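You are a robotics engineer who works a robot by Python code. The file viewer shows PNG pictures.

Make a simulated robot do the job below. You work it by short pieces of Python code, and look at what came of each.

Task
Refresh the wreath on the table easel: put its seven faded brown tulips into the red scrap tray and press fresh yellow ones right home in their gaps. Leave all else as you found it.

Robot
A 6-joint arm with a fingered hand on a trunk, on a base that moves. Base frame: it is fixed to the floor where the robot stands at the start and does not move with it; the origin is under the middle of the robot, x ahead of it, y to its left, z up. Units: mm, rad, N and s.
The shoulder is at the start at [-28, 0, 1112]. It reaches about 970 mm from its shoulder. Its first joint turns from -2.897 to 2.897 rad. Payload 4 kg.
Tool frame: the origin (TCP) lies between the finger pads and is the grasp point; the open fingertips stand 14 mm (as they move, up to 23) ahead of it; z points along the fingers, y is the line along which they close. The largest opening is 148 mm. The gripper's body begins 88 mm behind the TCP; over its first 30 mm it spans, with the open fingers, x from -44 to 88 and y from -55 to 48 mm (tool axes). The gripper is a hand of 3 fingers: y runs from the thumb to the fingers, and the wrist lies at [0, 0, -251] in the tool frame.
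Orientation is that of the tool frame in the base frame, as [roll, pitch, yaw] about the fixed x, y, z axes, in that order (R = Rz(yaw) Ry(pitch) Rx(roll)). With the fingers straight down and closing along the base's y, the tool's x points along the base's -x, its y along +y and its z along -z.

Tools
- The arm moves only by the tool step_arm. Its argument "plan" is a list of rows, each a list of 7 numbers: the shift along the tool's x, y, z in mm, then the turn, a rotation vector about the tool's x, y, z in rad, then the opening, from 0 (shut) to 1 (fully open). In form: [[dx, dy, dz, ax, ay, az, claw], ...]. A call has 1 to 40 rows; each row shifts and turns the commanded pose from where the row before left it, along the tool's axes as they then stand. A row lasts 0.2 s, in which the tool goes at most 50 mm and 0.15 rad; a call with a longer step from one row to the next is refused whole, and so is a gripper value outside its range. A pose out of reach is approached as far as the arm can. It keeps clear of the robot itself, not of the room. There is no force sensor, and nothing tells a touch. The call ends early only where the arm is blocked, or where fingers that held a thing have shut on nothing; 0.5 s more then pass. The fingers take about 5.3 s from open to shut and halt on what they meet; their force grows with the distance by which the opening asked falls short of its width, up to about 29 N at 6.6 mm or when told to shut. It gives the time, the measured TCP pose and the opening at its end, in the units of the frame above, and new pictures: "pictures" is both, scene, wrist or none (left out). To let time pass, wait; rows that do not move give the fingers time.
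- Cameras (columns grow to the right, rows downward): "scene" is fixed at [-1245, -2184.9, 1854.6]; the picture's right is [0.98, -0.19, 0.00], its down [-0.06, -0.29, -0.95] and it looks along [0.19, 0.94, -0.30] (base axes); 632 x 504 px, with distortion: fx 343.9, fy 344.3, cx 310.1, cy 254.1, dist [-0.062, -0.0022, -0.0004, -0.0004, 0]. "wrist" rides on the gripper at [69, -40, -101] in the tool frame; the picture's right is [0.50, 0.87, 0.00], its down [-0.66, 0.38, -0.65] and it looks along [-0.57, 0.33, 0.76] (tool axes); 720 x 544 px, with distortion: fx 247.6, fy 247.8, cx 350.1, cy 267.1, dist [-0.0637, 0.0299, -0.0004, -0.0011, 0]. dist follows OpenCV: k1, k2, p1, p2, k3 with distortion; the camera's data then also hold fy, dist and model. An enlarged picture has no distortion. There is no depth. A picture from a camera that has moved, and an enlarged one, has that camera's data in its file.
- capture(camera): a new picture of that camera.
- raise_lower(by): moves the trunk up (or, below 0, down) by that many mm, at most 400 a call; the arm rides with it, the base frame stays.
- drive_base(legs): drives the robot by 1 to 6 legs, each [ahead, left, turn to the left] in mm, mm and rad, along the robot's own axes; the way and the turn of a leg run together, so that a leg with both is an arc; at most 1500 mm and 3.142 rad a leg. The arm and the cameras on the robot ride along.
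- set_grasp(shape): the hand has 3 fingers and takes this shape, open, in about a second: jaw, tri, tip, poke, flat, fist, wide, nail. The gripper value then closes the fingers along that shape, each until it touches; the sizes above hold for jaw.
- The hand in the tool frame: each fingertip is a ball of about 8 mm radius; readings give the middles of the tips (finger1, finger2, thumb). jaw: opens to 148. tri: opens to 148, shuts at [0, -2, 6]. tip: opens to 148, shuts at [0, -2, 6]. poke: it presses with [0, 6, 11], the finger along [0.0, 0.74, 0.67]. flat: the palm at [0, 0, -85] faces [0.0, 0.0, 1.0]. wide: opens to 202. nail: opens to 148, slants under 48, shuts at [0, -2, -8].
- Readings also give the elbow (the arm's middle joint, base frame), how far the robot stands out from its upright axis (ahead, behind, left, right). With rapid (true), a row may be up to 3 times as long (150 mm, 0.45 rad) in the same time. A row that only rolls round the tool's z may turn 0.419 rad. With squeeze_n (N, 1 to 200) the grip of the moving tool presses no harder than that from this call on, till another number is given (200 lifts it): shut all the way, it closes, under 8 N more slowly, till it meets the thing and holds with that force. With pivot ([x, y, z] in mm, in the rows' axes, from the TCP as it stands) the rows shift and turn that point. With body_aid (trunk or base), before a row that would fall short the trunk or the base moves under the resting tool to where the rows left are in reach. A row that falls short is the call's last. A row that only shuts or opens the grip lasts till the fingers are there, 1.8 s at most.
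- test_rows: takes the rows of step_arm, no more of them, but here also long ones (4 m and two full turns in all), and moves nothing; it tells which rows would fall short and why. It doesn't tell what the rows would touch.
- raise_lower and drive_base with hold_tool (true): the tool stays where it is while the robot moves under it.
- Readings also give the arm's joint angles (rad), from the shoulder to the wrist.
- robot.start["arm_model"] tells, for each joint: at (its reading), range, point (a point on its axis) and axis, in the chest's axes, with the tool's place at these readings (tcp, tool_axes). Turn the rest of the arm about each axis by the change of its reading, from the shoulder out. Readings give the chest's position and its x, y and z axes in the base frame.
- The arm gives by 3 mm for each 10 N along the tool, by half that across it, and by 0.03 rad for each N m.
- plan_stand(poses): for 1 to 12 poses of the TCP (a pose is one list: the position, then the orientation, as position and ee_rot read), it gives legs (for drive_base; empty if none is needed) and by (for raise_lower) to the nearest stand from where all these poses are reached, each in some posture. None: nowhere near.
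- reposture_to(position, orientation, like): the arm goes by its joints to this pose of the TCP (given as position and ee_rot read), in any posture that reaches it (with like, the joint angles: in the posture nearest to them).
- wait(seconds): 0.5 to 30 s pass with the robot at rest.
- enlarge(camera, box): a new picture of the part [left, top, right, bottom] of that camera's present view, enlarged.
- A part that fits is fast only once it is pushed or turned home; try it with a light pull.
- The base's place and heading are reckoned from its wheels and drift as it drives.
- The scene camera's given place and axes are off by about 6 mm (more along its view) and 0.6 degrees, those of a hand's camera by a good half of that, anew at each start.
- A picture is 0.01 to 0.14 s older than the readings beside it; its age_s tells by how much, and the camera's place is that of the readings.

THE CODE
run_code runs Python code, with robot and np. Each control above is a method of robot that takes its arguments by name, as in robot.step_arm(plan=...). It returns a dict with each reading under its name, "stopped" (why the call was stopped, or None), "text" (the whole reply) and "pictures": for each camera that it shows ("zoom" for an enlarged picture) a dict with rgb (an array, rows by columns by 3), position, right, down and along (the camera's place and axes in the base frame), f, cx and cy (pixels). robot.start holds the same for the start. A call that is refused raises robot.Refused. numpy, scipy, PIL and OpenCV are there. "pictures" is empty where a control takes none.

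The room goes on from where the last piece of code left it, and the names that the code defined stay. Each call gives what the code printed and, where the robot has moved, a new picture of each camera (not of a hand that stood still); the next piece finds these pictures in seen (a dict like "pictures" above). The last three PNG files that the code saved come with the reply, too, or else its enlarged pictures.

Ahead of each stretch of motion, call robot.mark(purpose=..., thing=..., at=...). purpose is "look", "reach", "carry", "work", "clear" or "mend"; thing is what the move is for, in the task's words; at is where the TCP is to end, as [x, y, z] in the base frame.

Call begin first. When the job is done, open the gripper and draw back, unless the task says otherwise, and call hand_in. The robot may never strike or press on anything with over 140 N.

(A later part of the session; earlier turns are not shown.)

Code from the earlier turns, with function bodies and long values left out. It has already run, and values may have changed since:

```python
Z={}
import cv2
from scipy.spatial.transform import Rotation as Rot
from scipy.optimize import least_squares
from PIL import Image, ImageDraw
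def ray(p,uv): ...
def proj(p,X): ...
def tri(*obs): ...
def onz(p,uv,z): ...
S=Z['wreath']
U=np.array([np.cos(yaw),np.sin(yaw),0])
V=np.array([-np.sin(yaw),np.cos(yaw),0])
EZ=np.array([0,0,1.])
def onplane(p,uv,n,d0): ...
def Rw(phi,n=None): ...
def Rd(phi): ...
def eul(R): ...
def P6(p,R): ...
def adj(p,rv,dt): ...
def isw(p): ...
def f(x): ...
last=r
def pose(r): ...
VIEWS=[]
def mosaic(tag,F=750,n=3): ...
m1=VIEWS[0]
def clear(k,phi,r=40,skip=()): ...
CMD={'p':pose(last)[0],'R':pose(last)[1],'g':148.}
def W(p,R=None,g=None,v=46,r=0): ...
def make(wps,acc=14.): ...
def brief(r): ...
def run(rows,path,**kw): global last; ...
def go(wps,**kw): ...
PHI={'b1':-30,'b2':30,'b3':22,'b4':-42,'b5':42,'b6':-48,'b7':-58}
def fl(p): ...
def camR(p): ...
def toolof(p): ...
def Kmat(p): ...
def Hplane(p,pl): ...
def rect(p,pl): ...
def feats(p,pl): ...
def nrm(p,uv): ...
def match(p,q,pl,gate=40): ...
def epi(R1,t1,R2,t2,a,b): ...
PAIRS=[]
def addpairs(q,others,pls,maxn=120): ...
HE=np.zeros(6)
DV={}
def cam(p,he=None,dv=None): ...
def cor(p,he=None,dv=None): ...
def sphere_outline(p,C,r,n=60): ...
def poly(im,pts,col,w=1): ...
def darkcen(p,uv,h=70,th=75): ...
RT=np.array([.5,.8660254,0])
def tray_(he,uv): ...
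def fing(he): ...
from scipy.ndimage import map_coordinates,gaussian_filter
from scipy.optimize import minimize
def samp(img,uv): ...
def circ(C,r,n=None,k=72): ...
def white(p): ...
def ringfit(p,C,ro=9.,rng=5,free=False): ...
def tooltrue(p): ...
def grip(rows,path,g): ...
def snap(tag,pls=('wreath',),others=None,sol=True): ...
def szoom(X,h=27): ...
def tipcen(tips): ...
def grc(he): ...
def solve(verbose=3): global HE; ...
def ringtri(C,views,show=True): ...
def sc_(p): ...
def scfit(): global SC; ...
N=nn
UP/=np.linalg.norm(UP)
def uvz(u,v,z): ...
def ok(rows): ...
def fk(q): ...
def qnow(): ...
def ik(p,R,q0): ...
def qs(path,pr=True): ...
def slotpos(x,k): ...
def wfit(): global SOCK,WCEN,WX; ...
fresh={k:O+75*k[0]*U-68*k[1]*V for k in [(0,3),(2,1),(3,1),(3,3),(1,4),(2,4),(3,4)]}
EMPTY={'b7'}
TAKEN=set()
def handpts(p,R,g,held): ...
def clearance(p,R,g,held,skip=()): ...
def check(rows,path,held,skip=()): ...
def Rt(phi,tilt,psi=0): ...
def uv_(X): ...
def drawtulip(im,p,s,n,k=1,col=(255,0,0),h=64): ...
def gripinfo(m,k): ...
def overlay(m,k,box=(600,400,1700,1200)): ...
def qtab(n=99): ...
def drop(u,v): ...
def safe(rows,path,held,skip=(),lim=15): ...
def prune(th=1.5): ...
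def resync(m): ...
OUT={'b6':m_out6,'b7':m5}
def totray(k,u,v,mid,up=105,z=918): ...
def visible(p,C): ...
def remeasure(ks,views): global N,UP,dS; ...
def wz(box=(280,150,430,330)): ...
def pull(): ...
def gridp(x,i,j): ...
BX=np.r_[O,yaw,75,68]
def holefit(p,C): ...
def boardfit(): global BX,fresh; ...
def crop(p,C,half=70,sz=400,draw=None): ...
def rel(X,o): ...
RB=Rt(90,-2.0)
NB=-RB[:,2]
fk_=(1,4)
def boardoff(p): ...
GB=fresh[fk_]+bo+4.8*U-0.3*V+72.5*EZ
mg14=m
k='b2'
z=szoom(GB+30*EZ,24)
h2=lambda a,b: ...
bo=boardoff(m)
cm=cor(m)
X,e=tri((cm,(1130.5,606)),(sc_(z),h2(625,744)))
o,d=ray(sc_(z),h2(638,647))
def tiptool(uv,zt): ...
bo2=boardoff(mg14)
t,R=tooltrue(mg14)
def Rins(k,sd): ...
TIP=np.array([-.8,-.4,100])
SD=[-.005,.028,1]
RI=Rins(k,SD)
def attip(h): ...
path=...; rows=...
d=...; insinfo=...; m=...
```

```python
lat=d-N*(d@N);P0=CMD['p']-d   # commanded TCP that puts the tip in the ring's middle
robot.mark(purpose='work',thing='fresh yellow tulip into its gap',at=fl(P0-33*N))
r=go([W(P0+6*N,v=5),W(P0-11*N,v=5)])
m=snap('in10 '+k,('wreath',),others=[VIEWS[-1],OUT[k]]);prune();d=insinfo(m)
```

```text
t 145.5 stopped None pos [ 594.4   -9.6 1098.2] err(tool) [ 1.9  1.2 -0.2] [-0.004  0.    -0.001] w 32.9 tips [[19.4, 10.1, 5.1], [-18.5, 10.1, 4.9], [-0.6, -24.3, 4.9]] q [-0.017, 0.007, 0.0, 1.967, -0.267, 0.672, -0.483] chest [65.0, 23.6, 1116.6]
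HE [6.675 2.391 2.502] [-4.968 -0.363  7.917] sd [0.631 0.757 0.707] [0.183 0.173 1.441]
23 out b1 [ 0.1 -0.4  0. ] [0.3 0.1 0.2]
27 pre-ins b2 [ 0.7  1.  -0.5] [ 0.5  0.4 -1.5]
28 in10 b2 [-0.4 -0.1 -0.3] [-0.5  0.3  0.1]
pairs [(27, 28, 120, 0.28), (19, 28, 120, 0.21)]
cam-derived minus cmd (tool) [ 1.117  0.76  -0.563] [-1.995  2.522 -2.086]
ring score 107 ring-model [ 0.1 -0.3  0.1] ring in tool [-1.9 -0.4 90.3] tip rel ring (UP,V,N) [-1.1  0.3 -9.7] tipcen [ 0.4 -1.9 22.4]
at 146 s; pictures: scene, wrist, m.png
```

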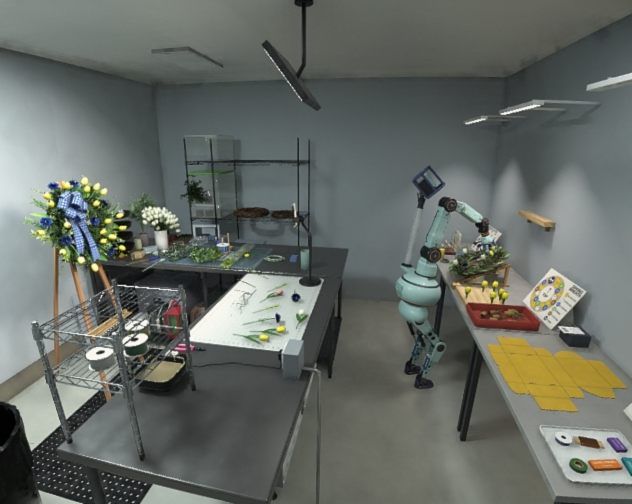

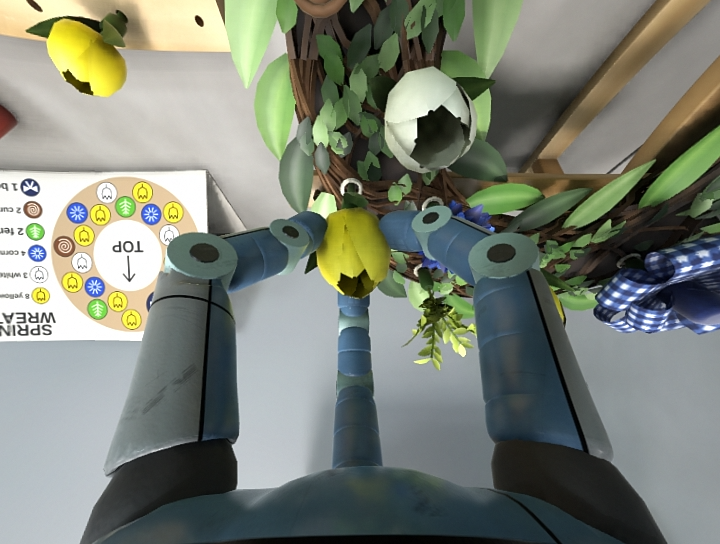

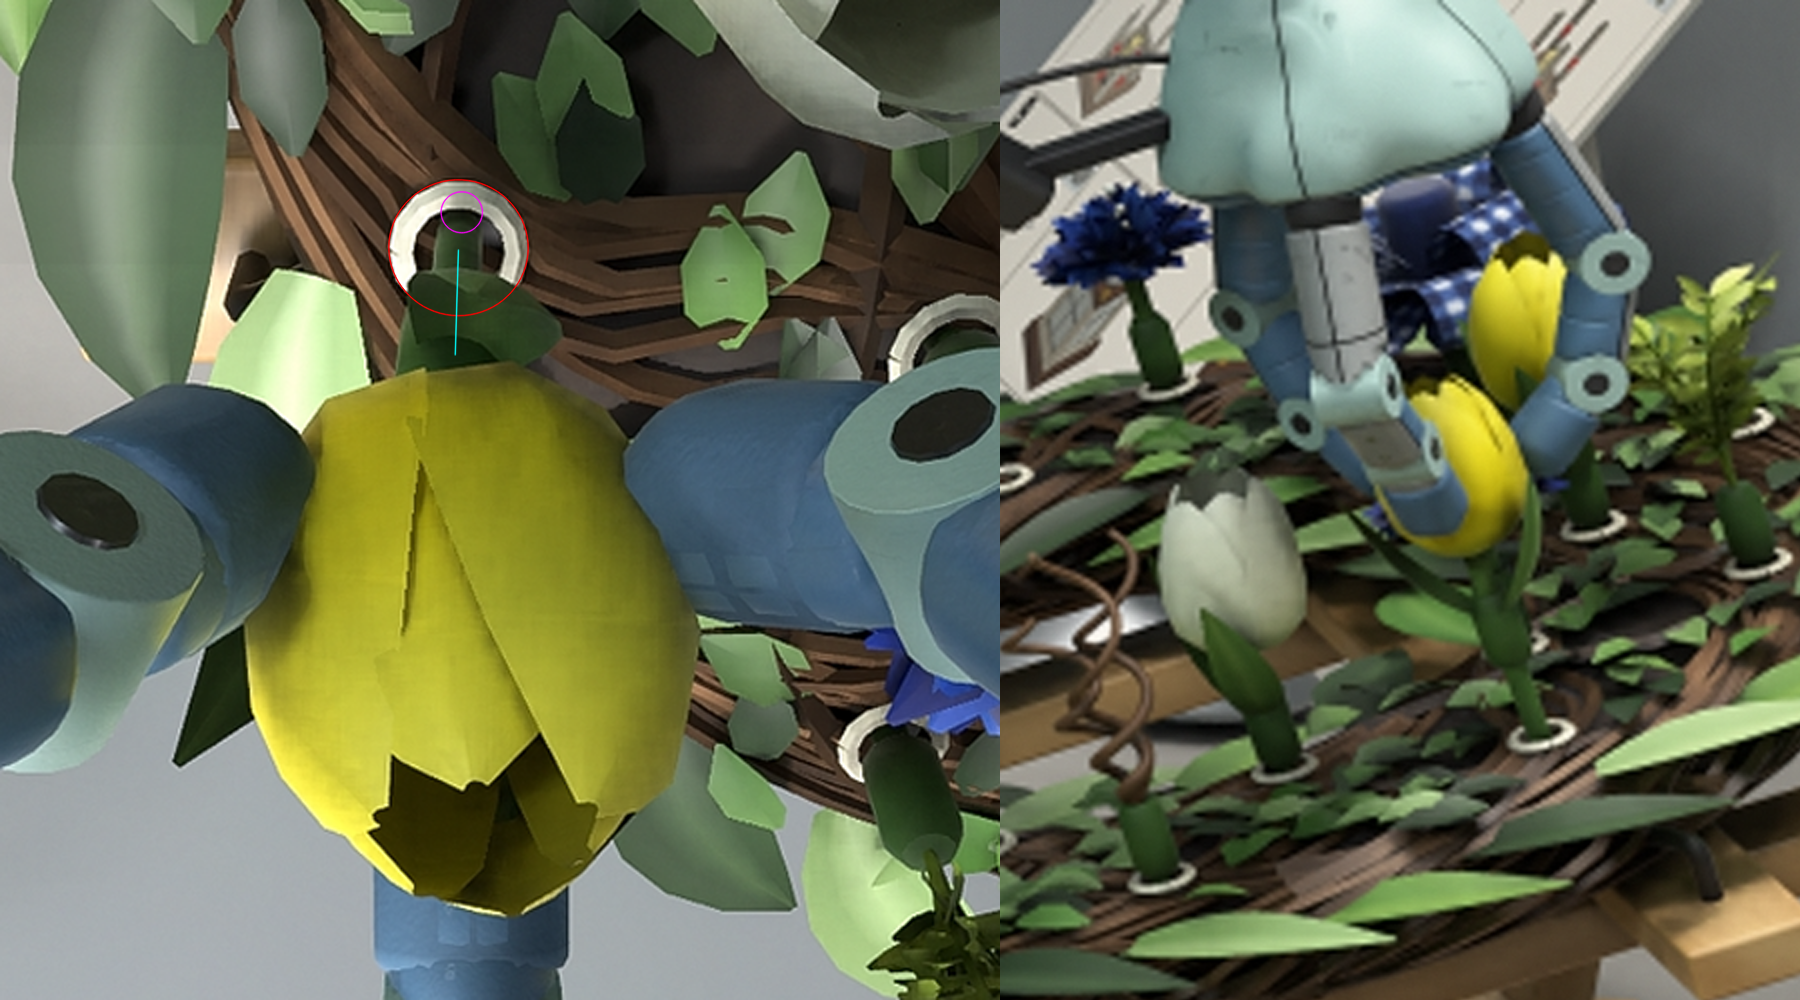

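```python
P0=P0+1.0*UP
r=go([W(P0-33*N,v=4.5)])
m=snap('in33 '+k,('wreath',),others=[VIEWS[-1],OUT[k]]);prune();d=insinfo(m)
```

```text
t 146.9 stopped None pos [ 602.8  -14.  1079.7] err(tool) [ 1.3  0.2 -1.4] [-0.004  0.    -0.001] w 33.6 tips [[19.4, 10.1, 5.1], [-18.5, 10.1, 4.9], [0.5, -22.7, 5.4]] q [-0.005, 0.054, 0.0, 1.963, -0.272, 0.627, -0.483] chest [64.5, 25.5, 1116.4]
HE [6.624 2.37  2.563] [-4.971 -0.356  7.925] sd [0.63  0.752 0.694] [0.183 0.172 1.44 ]
27 pre-ins b2 [ 0.8  0.6 -0.9] [ 0.5  0.6 -1.6]
28 in10 b2 [-0.2 -1.  -0.7] [-0.5  0.4 -0.1]
29 in33 b2 [-0.9  1.2  1.5] [ 0.4 -0.7  0.5]
pairs [(28, 29, 120, 0.31), (19, 29, 120, 0.25)]
cam-derived minus cmd (tool) [ 1.763  0.727 -1.449] [-3.437  2.42   0.895]
ring score 85 ring-model [-0.1 -0.1 -0. ] ring in tool [ 0.2 -1.6 69. ] tip rel ring (UP,V,N) [  0.8  -0.  -31. ] tipcen [ 0.4 -0.8 21.9]
at 147 s; pictures: scene, wrist, m.png
```

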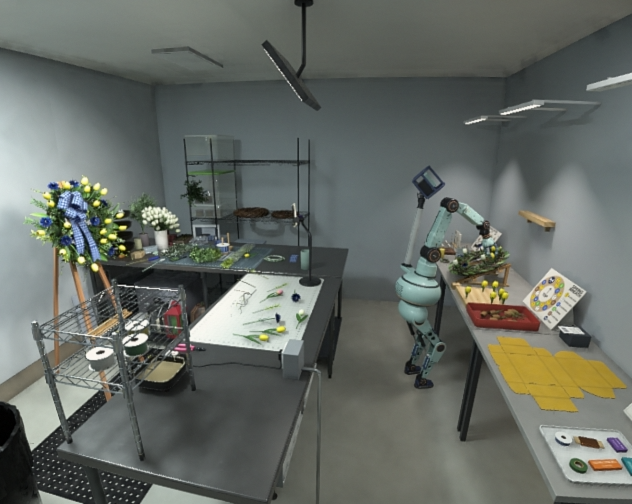

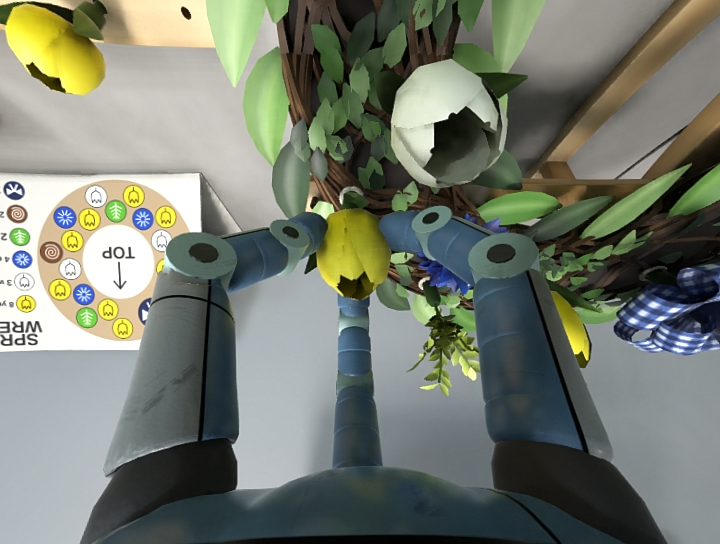

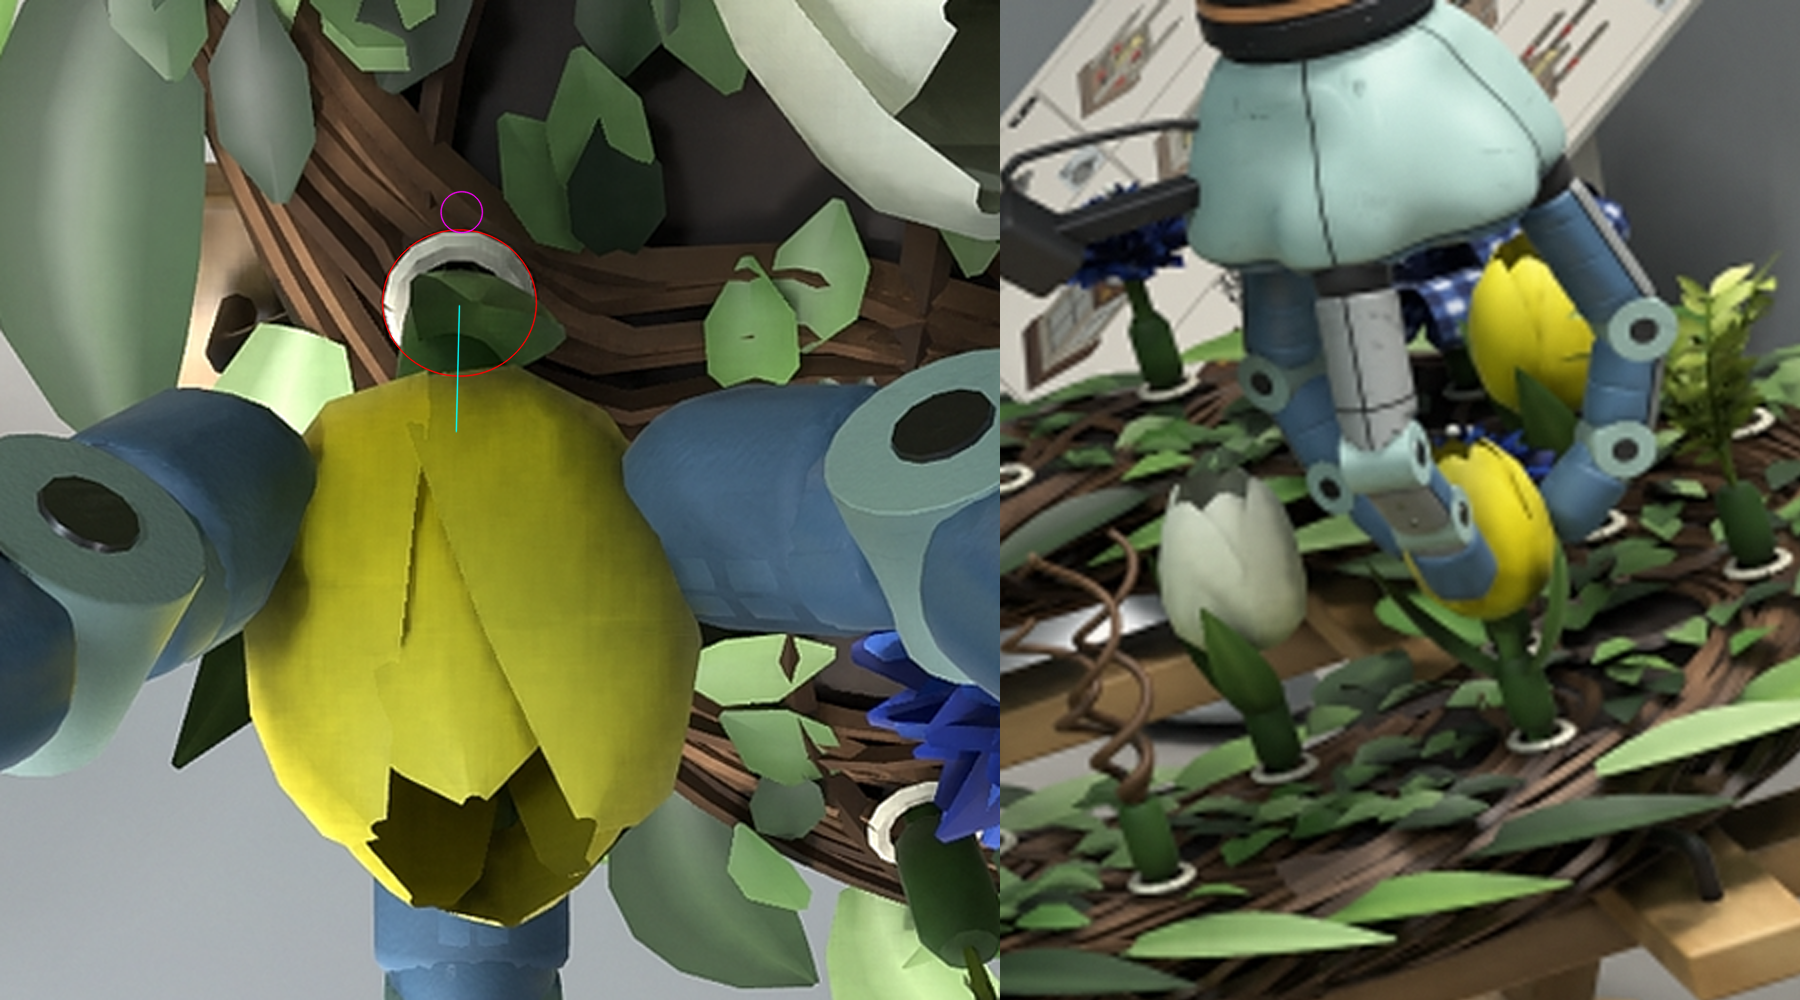

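```python
mA=m
r=go([W(P0-36.5*N,v=2)])
m=snap('in36 '+k,('wreath',),others=[VIEWS[-2],OUT[k]]);prune();d=insinfo(m)
def shift(za,zb,C,rad=(7,9)):
    # movement along the stem of the patch round C between two scene enlargements, mm
    q=sc_(za);c=proj(q,C);e=proj(q,C+N)-c;s=np.linalg.norm(e);l=np.array([-e[1],e[0]])
    a,b=np.meshgrid(np.arange(-rad[0],rad[0],.4),np.arange(-rad[1],rad[1],.4));P=c+a[...,None]*l+b[...,None]*e
    A=np.stack([samp(gaussian_filter(za['rgb'][...,i].astype(np.float32),.8),P) for i in range(3)]);Bs=[gaussian_filter(zb['rgb'][...,i].astype(np.float32),.8) for i in range(3)]
    def cost(x):
        Q=np.stack([samp(I,P+x[0]*e+x[1]*l) for I in Bs]);return np.minimum(abs(Q-A),25).mean()
    b=min((cost([x,y]),x,y) for x in np.arange(-6,6.1,.5) for y in(-2,-1,0,1,2));x0=np.array(b[1:]);r=minimize(cost,x0,method='Nelder-Mead',options=dict(initial_simplex=np.vstack([x0,x0+.3*np.eye(2)])))
    return r.x.round(2),round(r.fun,1)
def moved(a,b): print('moved (out, side):',[shift(a['scene'],b['scene'],SOCK[k]+h*N,rd) for h,rd in[(24,(9,7)),(40,(7,5))]])
moved(mA,m)
```

```text
t 147.5 stopped None pos [ 603.6  -14.2 1078.3] err(tool) [ 1.2  0.3 -3.3] [-0.005  0.    -0.001] w 33.7 tips [[19.4, 10.1, 5.1], [-18.5, 10.1, 4.9], [0.5, -22.7, 5.4]] q [-0.003, 0.054, 0.0, 1.969, -0.272, 0.62, -0.483] chest [64.4, 25.6, 1116.5]
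HE [6.644 2.271 2.647] [-4.966 -0.338  7.891] sd [0.63  0.748 0.685] [0.182 0.171 1.439]
28 in10 b2 [-0.2 -0.9 -1. ] [-0.5  0.4 -0.2]
29 in33 b2 [-1.   1.2  1.3] [ 0.3 -0.7  0.4]
30 in36 b2 [0.  0.1 0.8] [0.5 0.3 0.3]
pairs [(28, 30, 120, 0.28), (19, 30, 120, 0.22)]
cam-derived minus cmd (tool) [ 1.258 -0.826 -3.12 ] [-3.555  2.054 -0.431]
ring score 80 ring-model [-0.2 -0.2 -0. ] ring in tool [-0.  -1.1 67.1] tip rel ring (UP,V,N) [  0.4  -0.4 -32.9] tipcen [ 0.4 -0.8 21.9]
moved (out, side): [(array([-0.88, -0.36]), np.float64(6.2)), (array([-1.53,  0.05]), np.float64(3.0))]
at 148 s; pictures: scene, wrist, m.png
```

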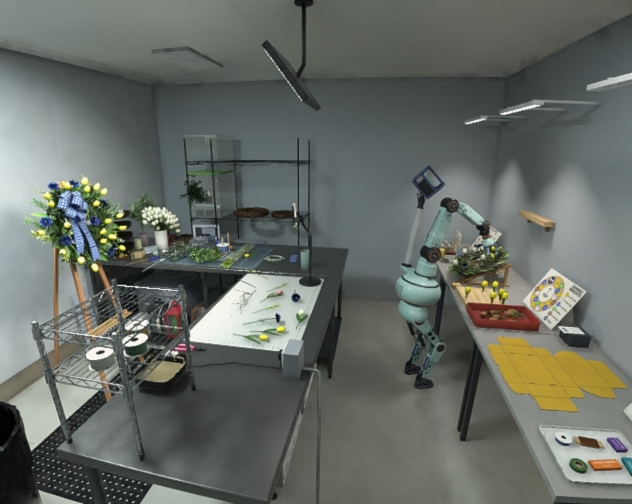

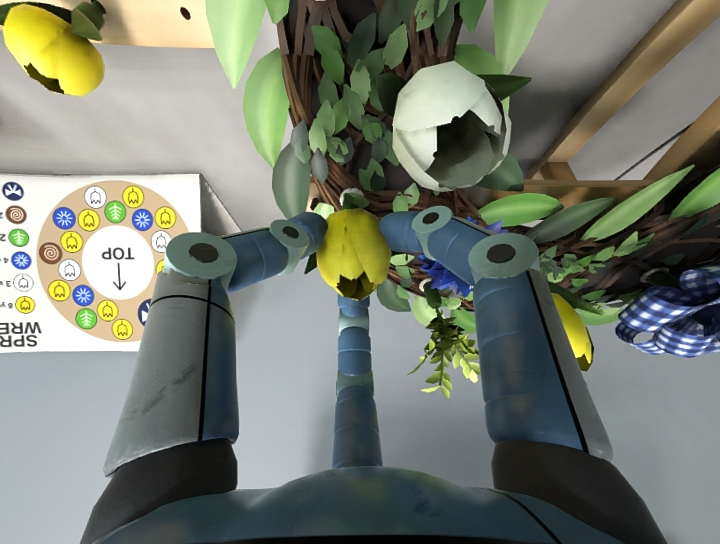

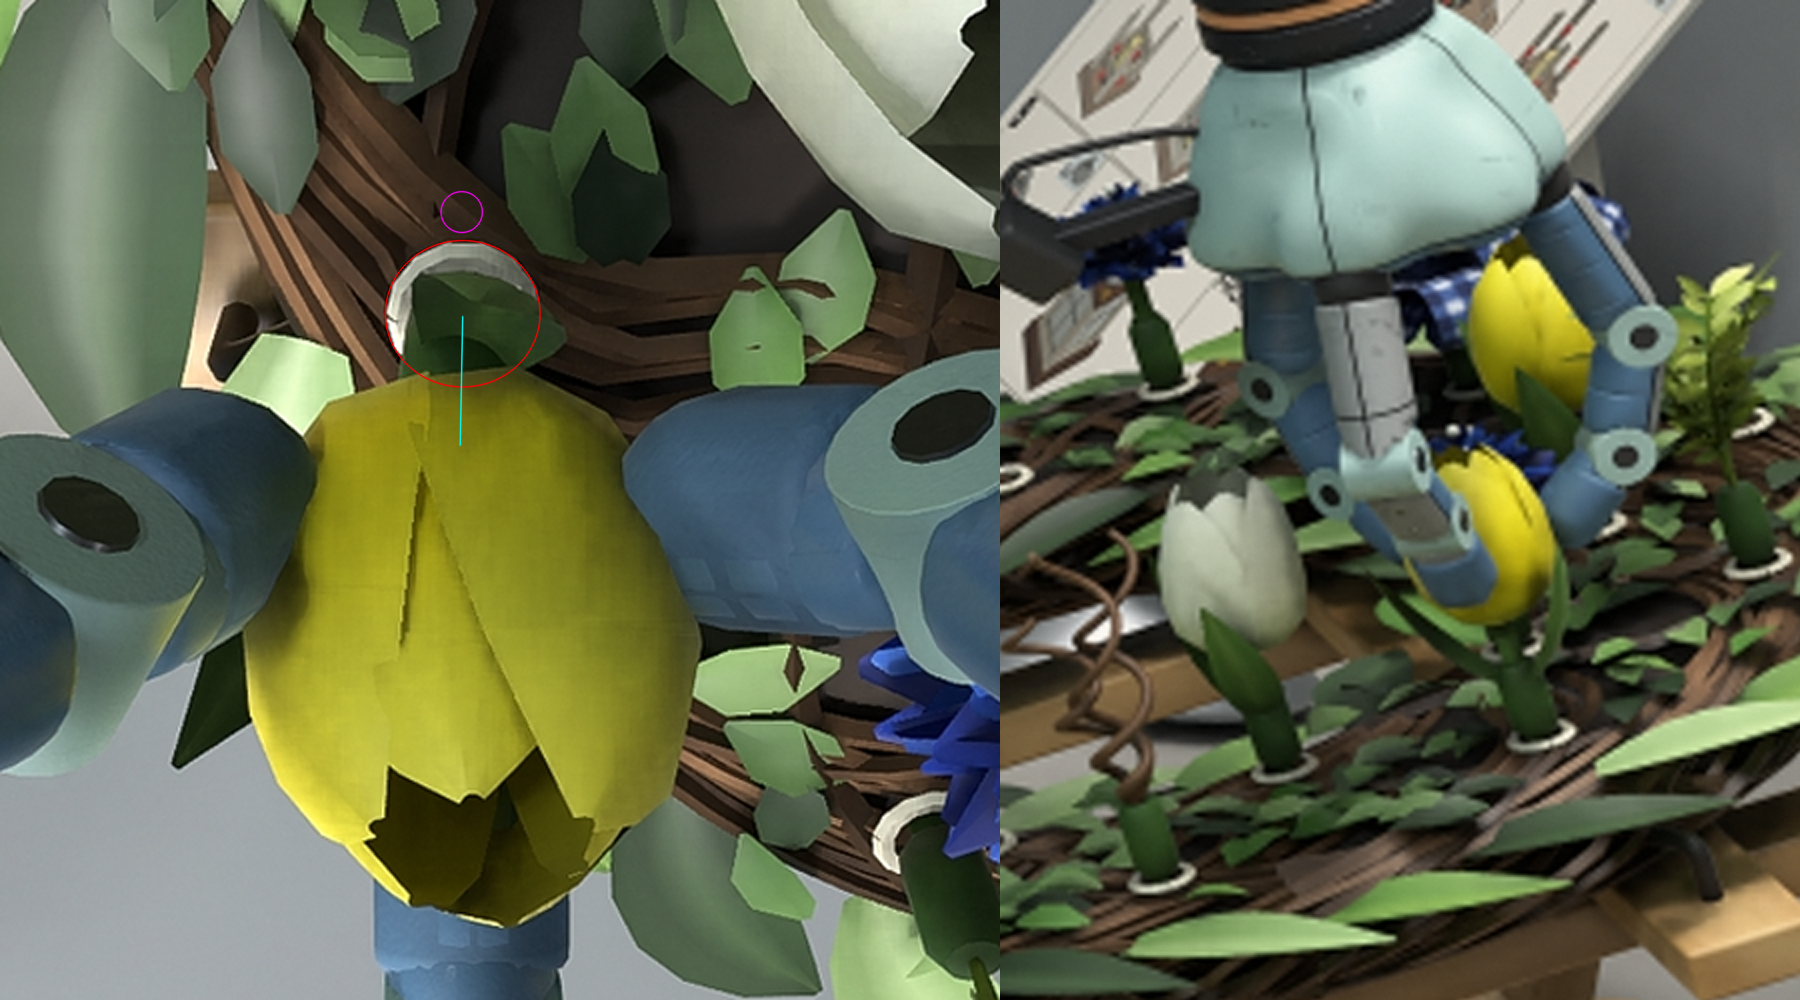

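```python
mA=m
r=go([W(P0-39.5*N,v=2)])
m=snap('in39 '+k,('wreath',),others=[VIEWS[-3],OUT[k]]);prune();d=insinfo(m);moved(mA,m)
```

```text
t 148.3 stopped None pos [ 602.4  -13.4 1077.5] err(tool) [ 2.7 -0.3 -6.1] [-0.005 -0.002 -0.002] w 33.6 tips [[18.7, 10.5, 3.7], [-18.5, 10.1, 4.9], [0.5, -22.7, 5.4]] q [-0.005, 0.059, 0.0, 1.965, -0.276, 0.62, -0.48] chest [63.3, 24.1, 1117.1]
HE [6.61  2.433 2.429] [-4.968 -0.372  7.952] sd [0.629 0.745 0.676] [0.182 0.171 1.439]
29 in33 b2 [-1.   1.1  1.5] [ 0.4 -0.7  0.5]
30 in36 b2 [0. 0. 1.] [0.6 0.4 0.4]
31 in39 b2 [ 0.1  0.6 -1.4] [-1.3 -0.3 -0.6]
pairs [(28, 31, 120, 0.32), (19, 31, 120, 0.29)]
cam-derived minus cmd (tool) [ 0.219  1.23  -6.318] [-5.284  0.654 -2.83 ]
ring score 81 ring-model [ 0.2 -0.1  0.1] ring in tool [ 0.1 -1.  67. ] tip rel ring (UP,V,N) [  0.5  -0.5 -33. ] tipcen [ 0.2 -1.  21.7]
moved (out, side): [(array([-0.03, -0.02]), np.float64(1.6)), (array([-0.18,  0.38]), np.float64(2.7))]
at 148 s; pictures: scene, wrist, m.png
```

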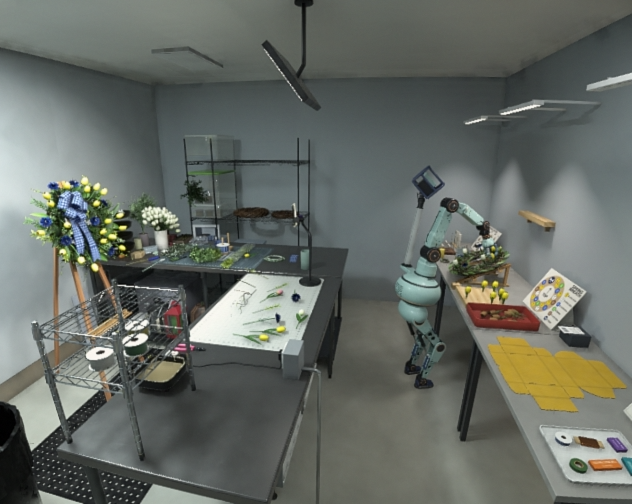

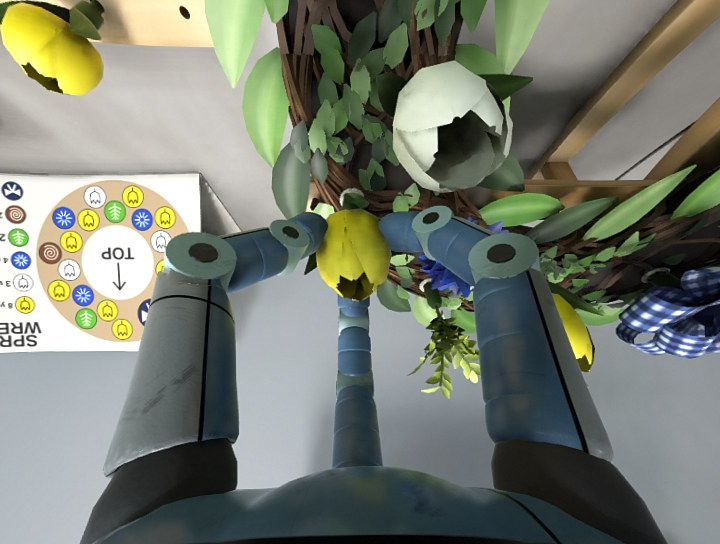

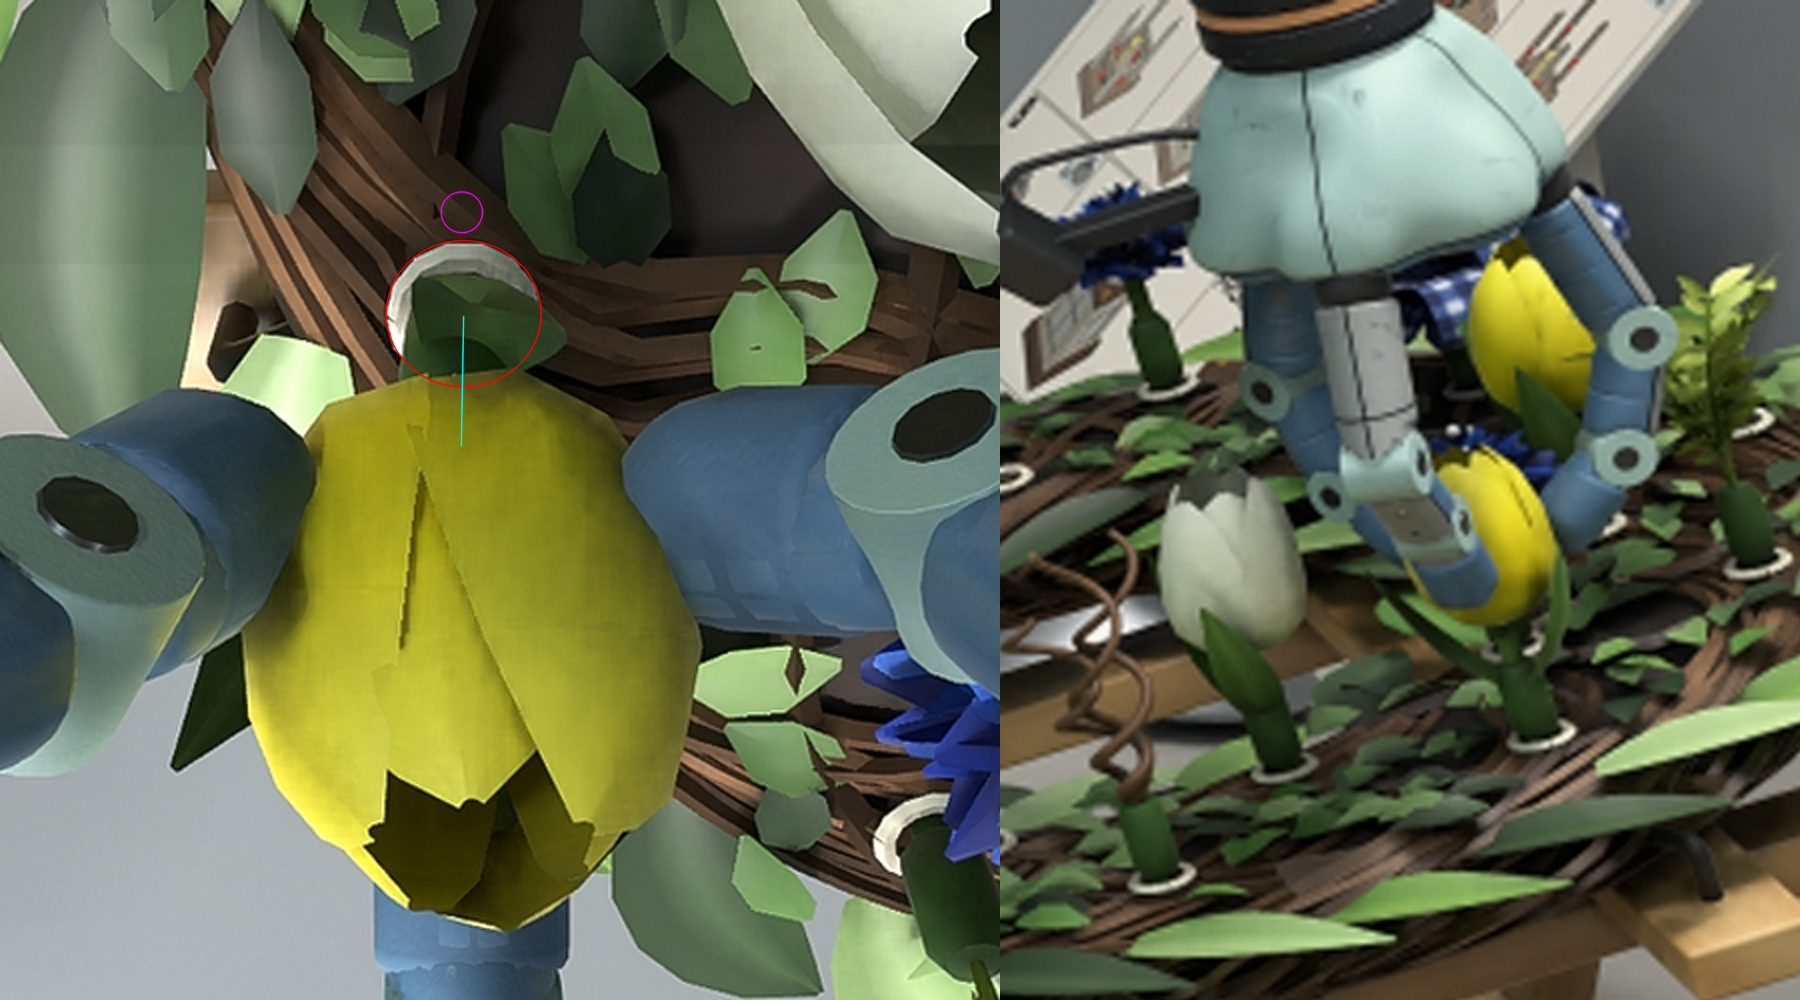

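```python
mH=m
r=go([W(P0-31.8*N,v=3)])
m=snap('tug '+k,('wreath',),others=[VIEWS[-4],OUT[k]]);prune();d=insinfo(m);moved(mH,m)
```

```text
t 149.3 stopped None pos [ 602.6  -14.  1078. ] err(tool) [ 2.  -0.2  1.3] [-0.004  0.    -0.001] w 33.6 tips [[19.5, 9.9, 5.5], [-18.5, 10.1, 4.9], [0.5, -22.7, 5.4]] q [-0.007, 0.052, 0.0, 1.969, -0.274, 0.623, -0.482] chest [65.6, 24.4, 1115.8]
HE [6.589 2.478 2.436] [-4.973 -0.377  7.96 ] sd [0.628 0.742 0.669] [0.182 0.17  1.439]
30 in36 b2 [0.  0.1 1. ] [0.7 0.4 0.4]
31 in39 b2 [ 0.1  0.6 -1.4] [-1.3 -0.3 -0.6]
32 tug b2 [ 0.  -0.6 -0.3] [-0.2 -0.5  0.1]
pairs [(28, 32, 120, 0.33), (19, 32, 120, 0.28)]
cam-derived minus cmd (tool) [1.464 0.79  1.188] [-3.713  2.685 -2.225]
ring score 79 ring-model [ 0.1 -0.2  0.1] ring in tool [-0.3 -1.3 67.4] tip rel ring (UP,V,N) [  0.3  -0.1 -32.6] tipcen [ 0.4 -0.8 21.9]
moved (out, side): [(array([ 0.02, -0.01]), np.float64(1.2)), (array([ 0.18, -0.6 ]), np.float64(3.3))]
at 149 s; pictures: scene, wrist, m.png
```

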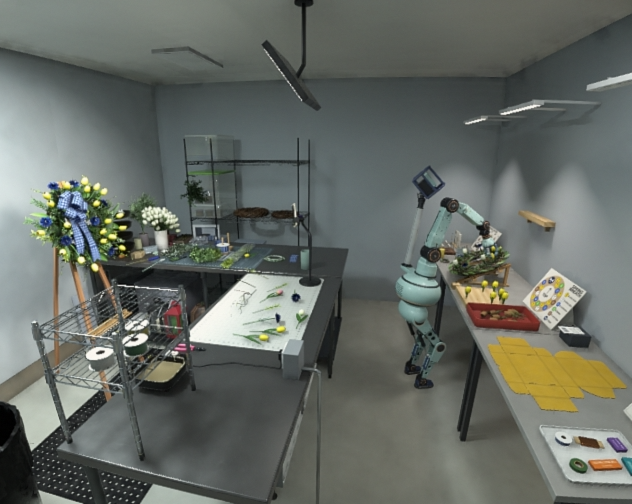

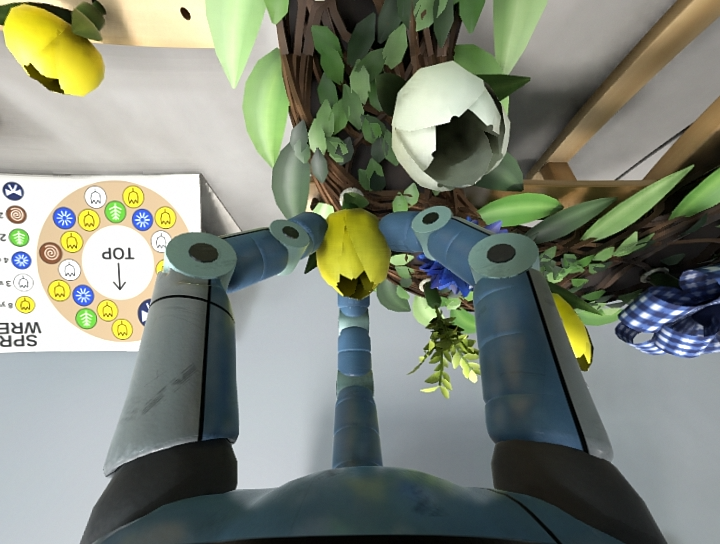

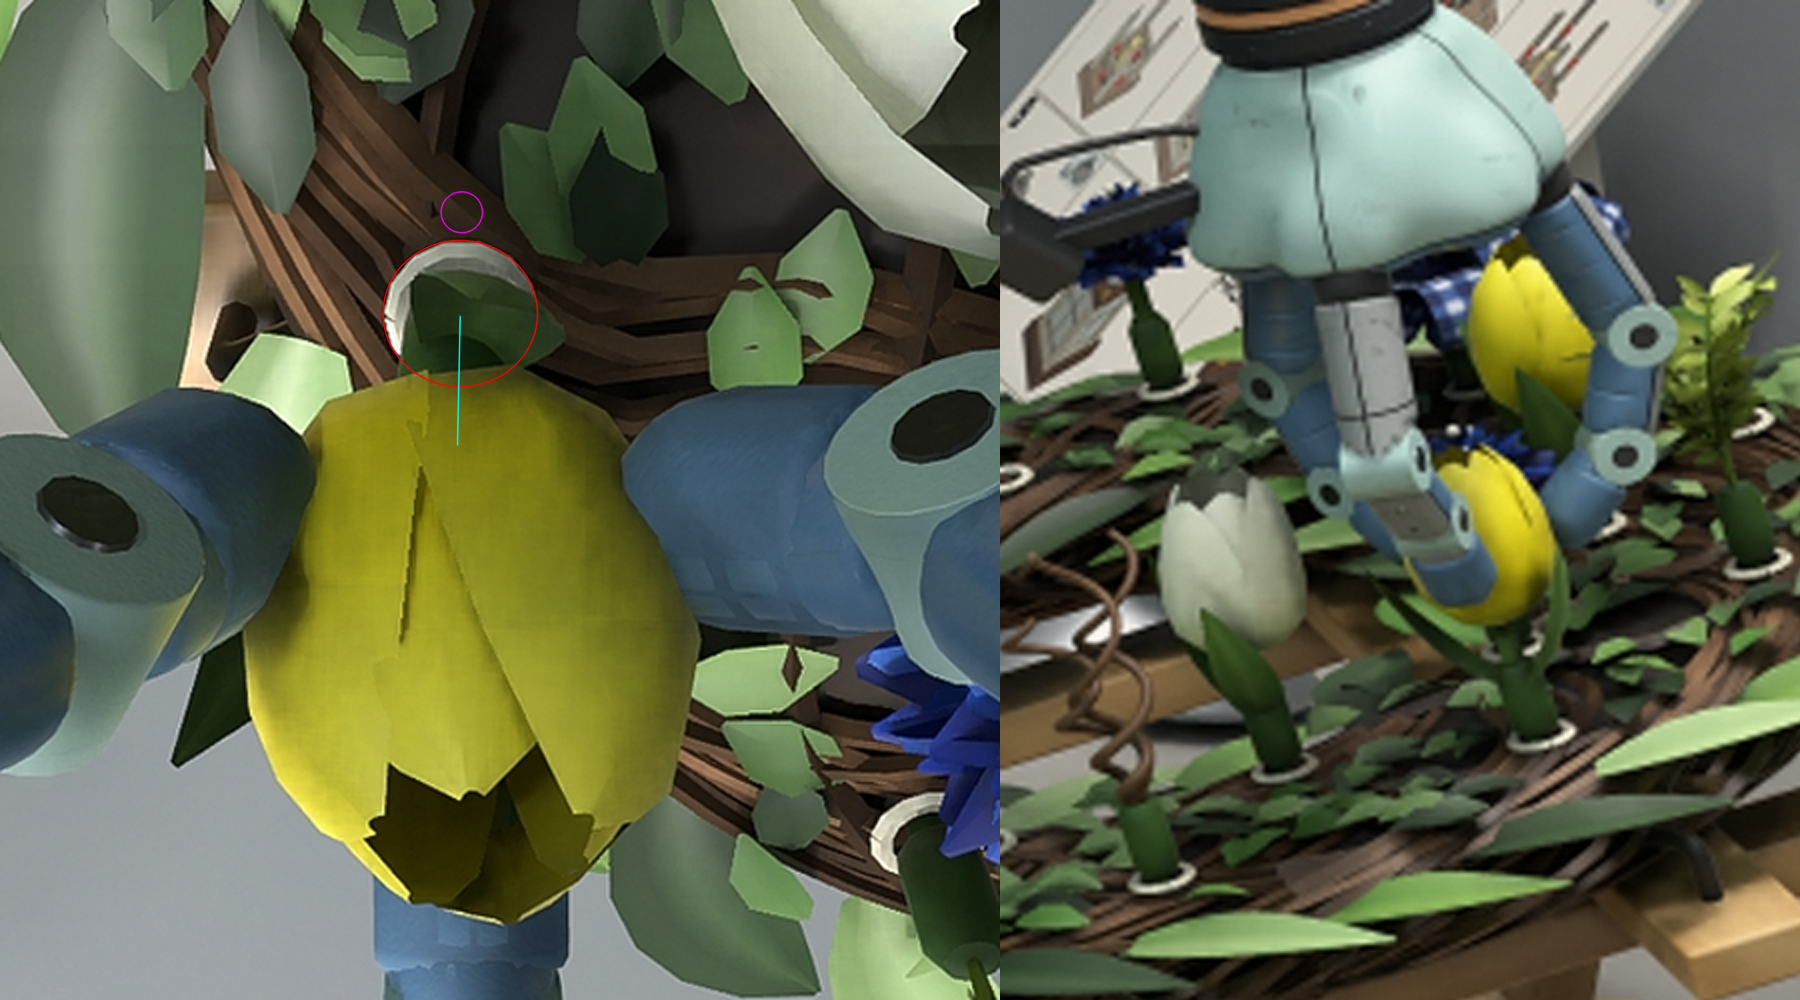

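```python
def solve1(m):
    ps=[P for P in PAIRS if P[1] is m]
    if not ps: print('no pairs');return
    t,R=toolof(m);tr,Rr=m['tcp'];pr=np.r_[Rot.from_matrix(Rr@R.T).as_rotvec(),tr-t]/2
    def fun(x):
        r=[(x-pr)/np.array([.001]*3+[.5]*3)];C=cam(m,HE,x)
        for p,q,pl,a,b in ps:
            e=epi(*cam(p),*C,a,b)/.0006;r.append(.5*np.sign(e)*np.sqrt(np.log1p(e*e)))
        return np.concatenate(r)
    s=least_squares(fun,pr,x_scale=[.001]*3+[1]*3);DV[m['grp']]=s.x
    print('pose fix',(s.x[:3]*1e3).round(1),s.x[3:].round(1),[(len(a),round(1e3*float(np.median(abs(epi(*cam(p),*cam(q),a,b)))),2)) for p,q,pl,a,b in ps])
def look(tag,others=()):
    m=mosaic(tag);m['grp']=len(VIEWS);m['cmd']=dict(CMD);m['tips']=last['fingertips']
    t,R=toolof(m);tr,Rr=m['tcp'];DV[m['grp']]=np.r_[Rot.from_matrix(Rr@R.T).as_rotvec(),tr-t]/2
    if others: addpairs(m,others,('wreath',));solve1(m)
    t,R=tooltrue(m);print('actual minus cmd (tool)',(CMD['R'].T@(t-CMD['p'])).round(1));return m
def release():
    robot.mark(purpose='clear',thing='fresh yellow tulip in the wreath',at=fl(CMD['p']+50*N))
    rows,path=make([W(CMD['p']+50*N,g=48,v=18)]);run([[0,0,0,0,0,0,48/148.]]+rows,path);EMPTY.discard(k)
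    z=szoom(SOCK[k]+50*N,16);moved(mH,{'scene':z});return z
z=release();Image.fromarray(z['rgb']).resize((1264,1008),Image.LANCZOS).save('s.png')
fk_=(2,4);GB=fresh[fk_]+3.8*U-0.8*V+73.5*EZ
rows,path=make([W(CMD['p']+45*N,r=40),W(uvz(500,-60,1110),Rt(70,6),r=120),W(GB+110*NB,RB,r=45),W(GB+46*NB,v=25)])
robot.mark(purpose='reach',thing='fresh yellow tulip',at=fl(GB))
def boardview(m):
    bo=boardoff(m);im=m['rgb'].copy()
    poly(im,proj(cor(m),circ(fresh[fk_]+bo,3.6,EZ)),(255,0,0));poly(im,proj(cor(m),circ(fresh[fk_]+bo+5.2*U+.3*V+67*EZ,18,EZ)),(255,0,0))
    Image.fromarray(im[300:1000,700:1600]).save('m.png');return bo
if safe(rows,path,False,lim=10):
    run(rows,path);m=look('pre f');bo=boardview(m)
```

```text
t 151.4 stopped None pos [ 583.    -7.2 1124.8] err(tool) [ 1.5 -0.8  0.1] [-0.003  0.003 -0.002] w 49.9 tips [[27.2, 15.7, 5.3], [-28.4, 16.5, 6.5], [-0.2, -31.8, 6.0]] q [-0.026, -0.045, 0.0, 1.95, -0.251, 0.742, -0.501] chest [65.7, 24.4, 1115.9]
moved (out, side): [(array([0.1 , 0.29]), np.float64(4.0)), (array([0.03, 0.16]), np.float64(11.6))]
15 rows; q min [-0.03 -0.14  1.78 -0.25  0.77 -0.75] max [ 0.99  0.39  1.98  0.15  1.02 -0.5 ]
[(35, 'b2'), (52, 'b2'), (58, 'b2'), (69, 'b2'), (93, 't1'), (117, 't1'), (146, '(2, 1)'), (140, '(2, 1)'), (125, '(3, 3)'), (110, '(3, 3)'), (86, '(2, 4)'), (65, '(2, 4)'), (43, '(2, 4)'), (23, '(2, 4)'), (15, '(2, 4)')]
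t 154.8 stopped None pos [ 368.4 -370.3  972.5] err(tool) [-0.7 -1.4  1.3] [-0.003  0.004 -0.001] w 49.9 tips [[27.2, 15.7, 5.3], [-28.4, 16.5, 6.5], [-0.2, -31.8, 6.0]] q [0.988, 0.396, 0.0, 1.831, 0.138, 0.869, -0.712] chest [65.6, 24.4, 1115.9]
actual minus cmd (tool) [-1.1 -0.9  1.5]
hole offsets [array([ 0.4, -0.7]), array([ 0.2, -0.5]), array([ 0.1, -0.5]), array([-0.1, -0.5])]
at 155 s; pictures: scene, wrist, s.png, m.png
```

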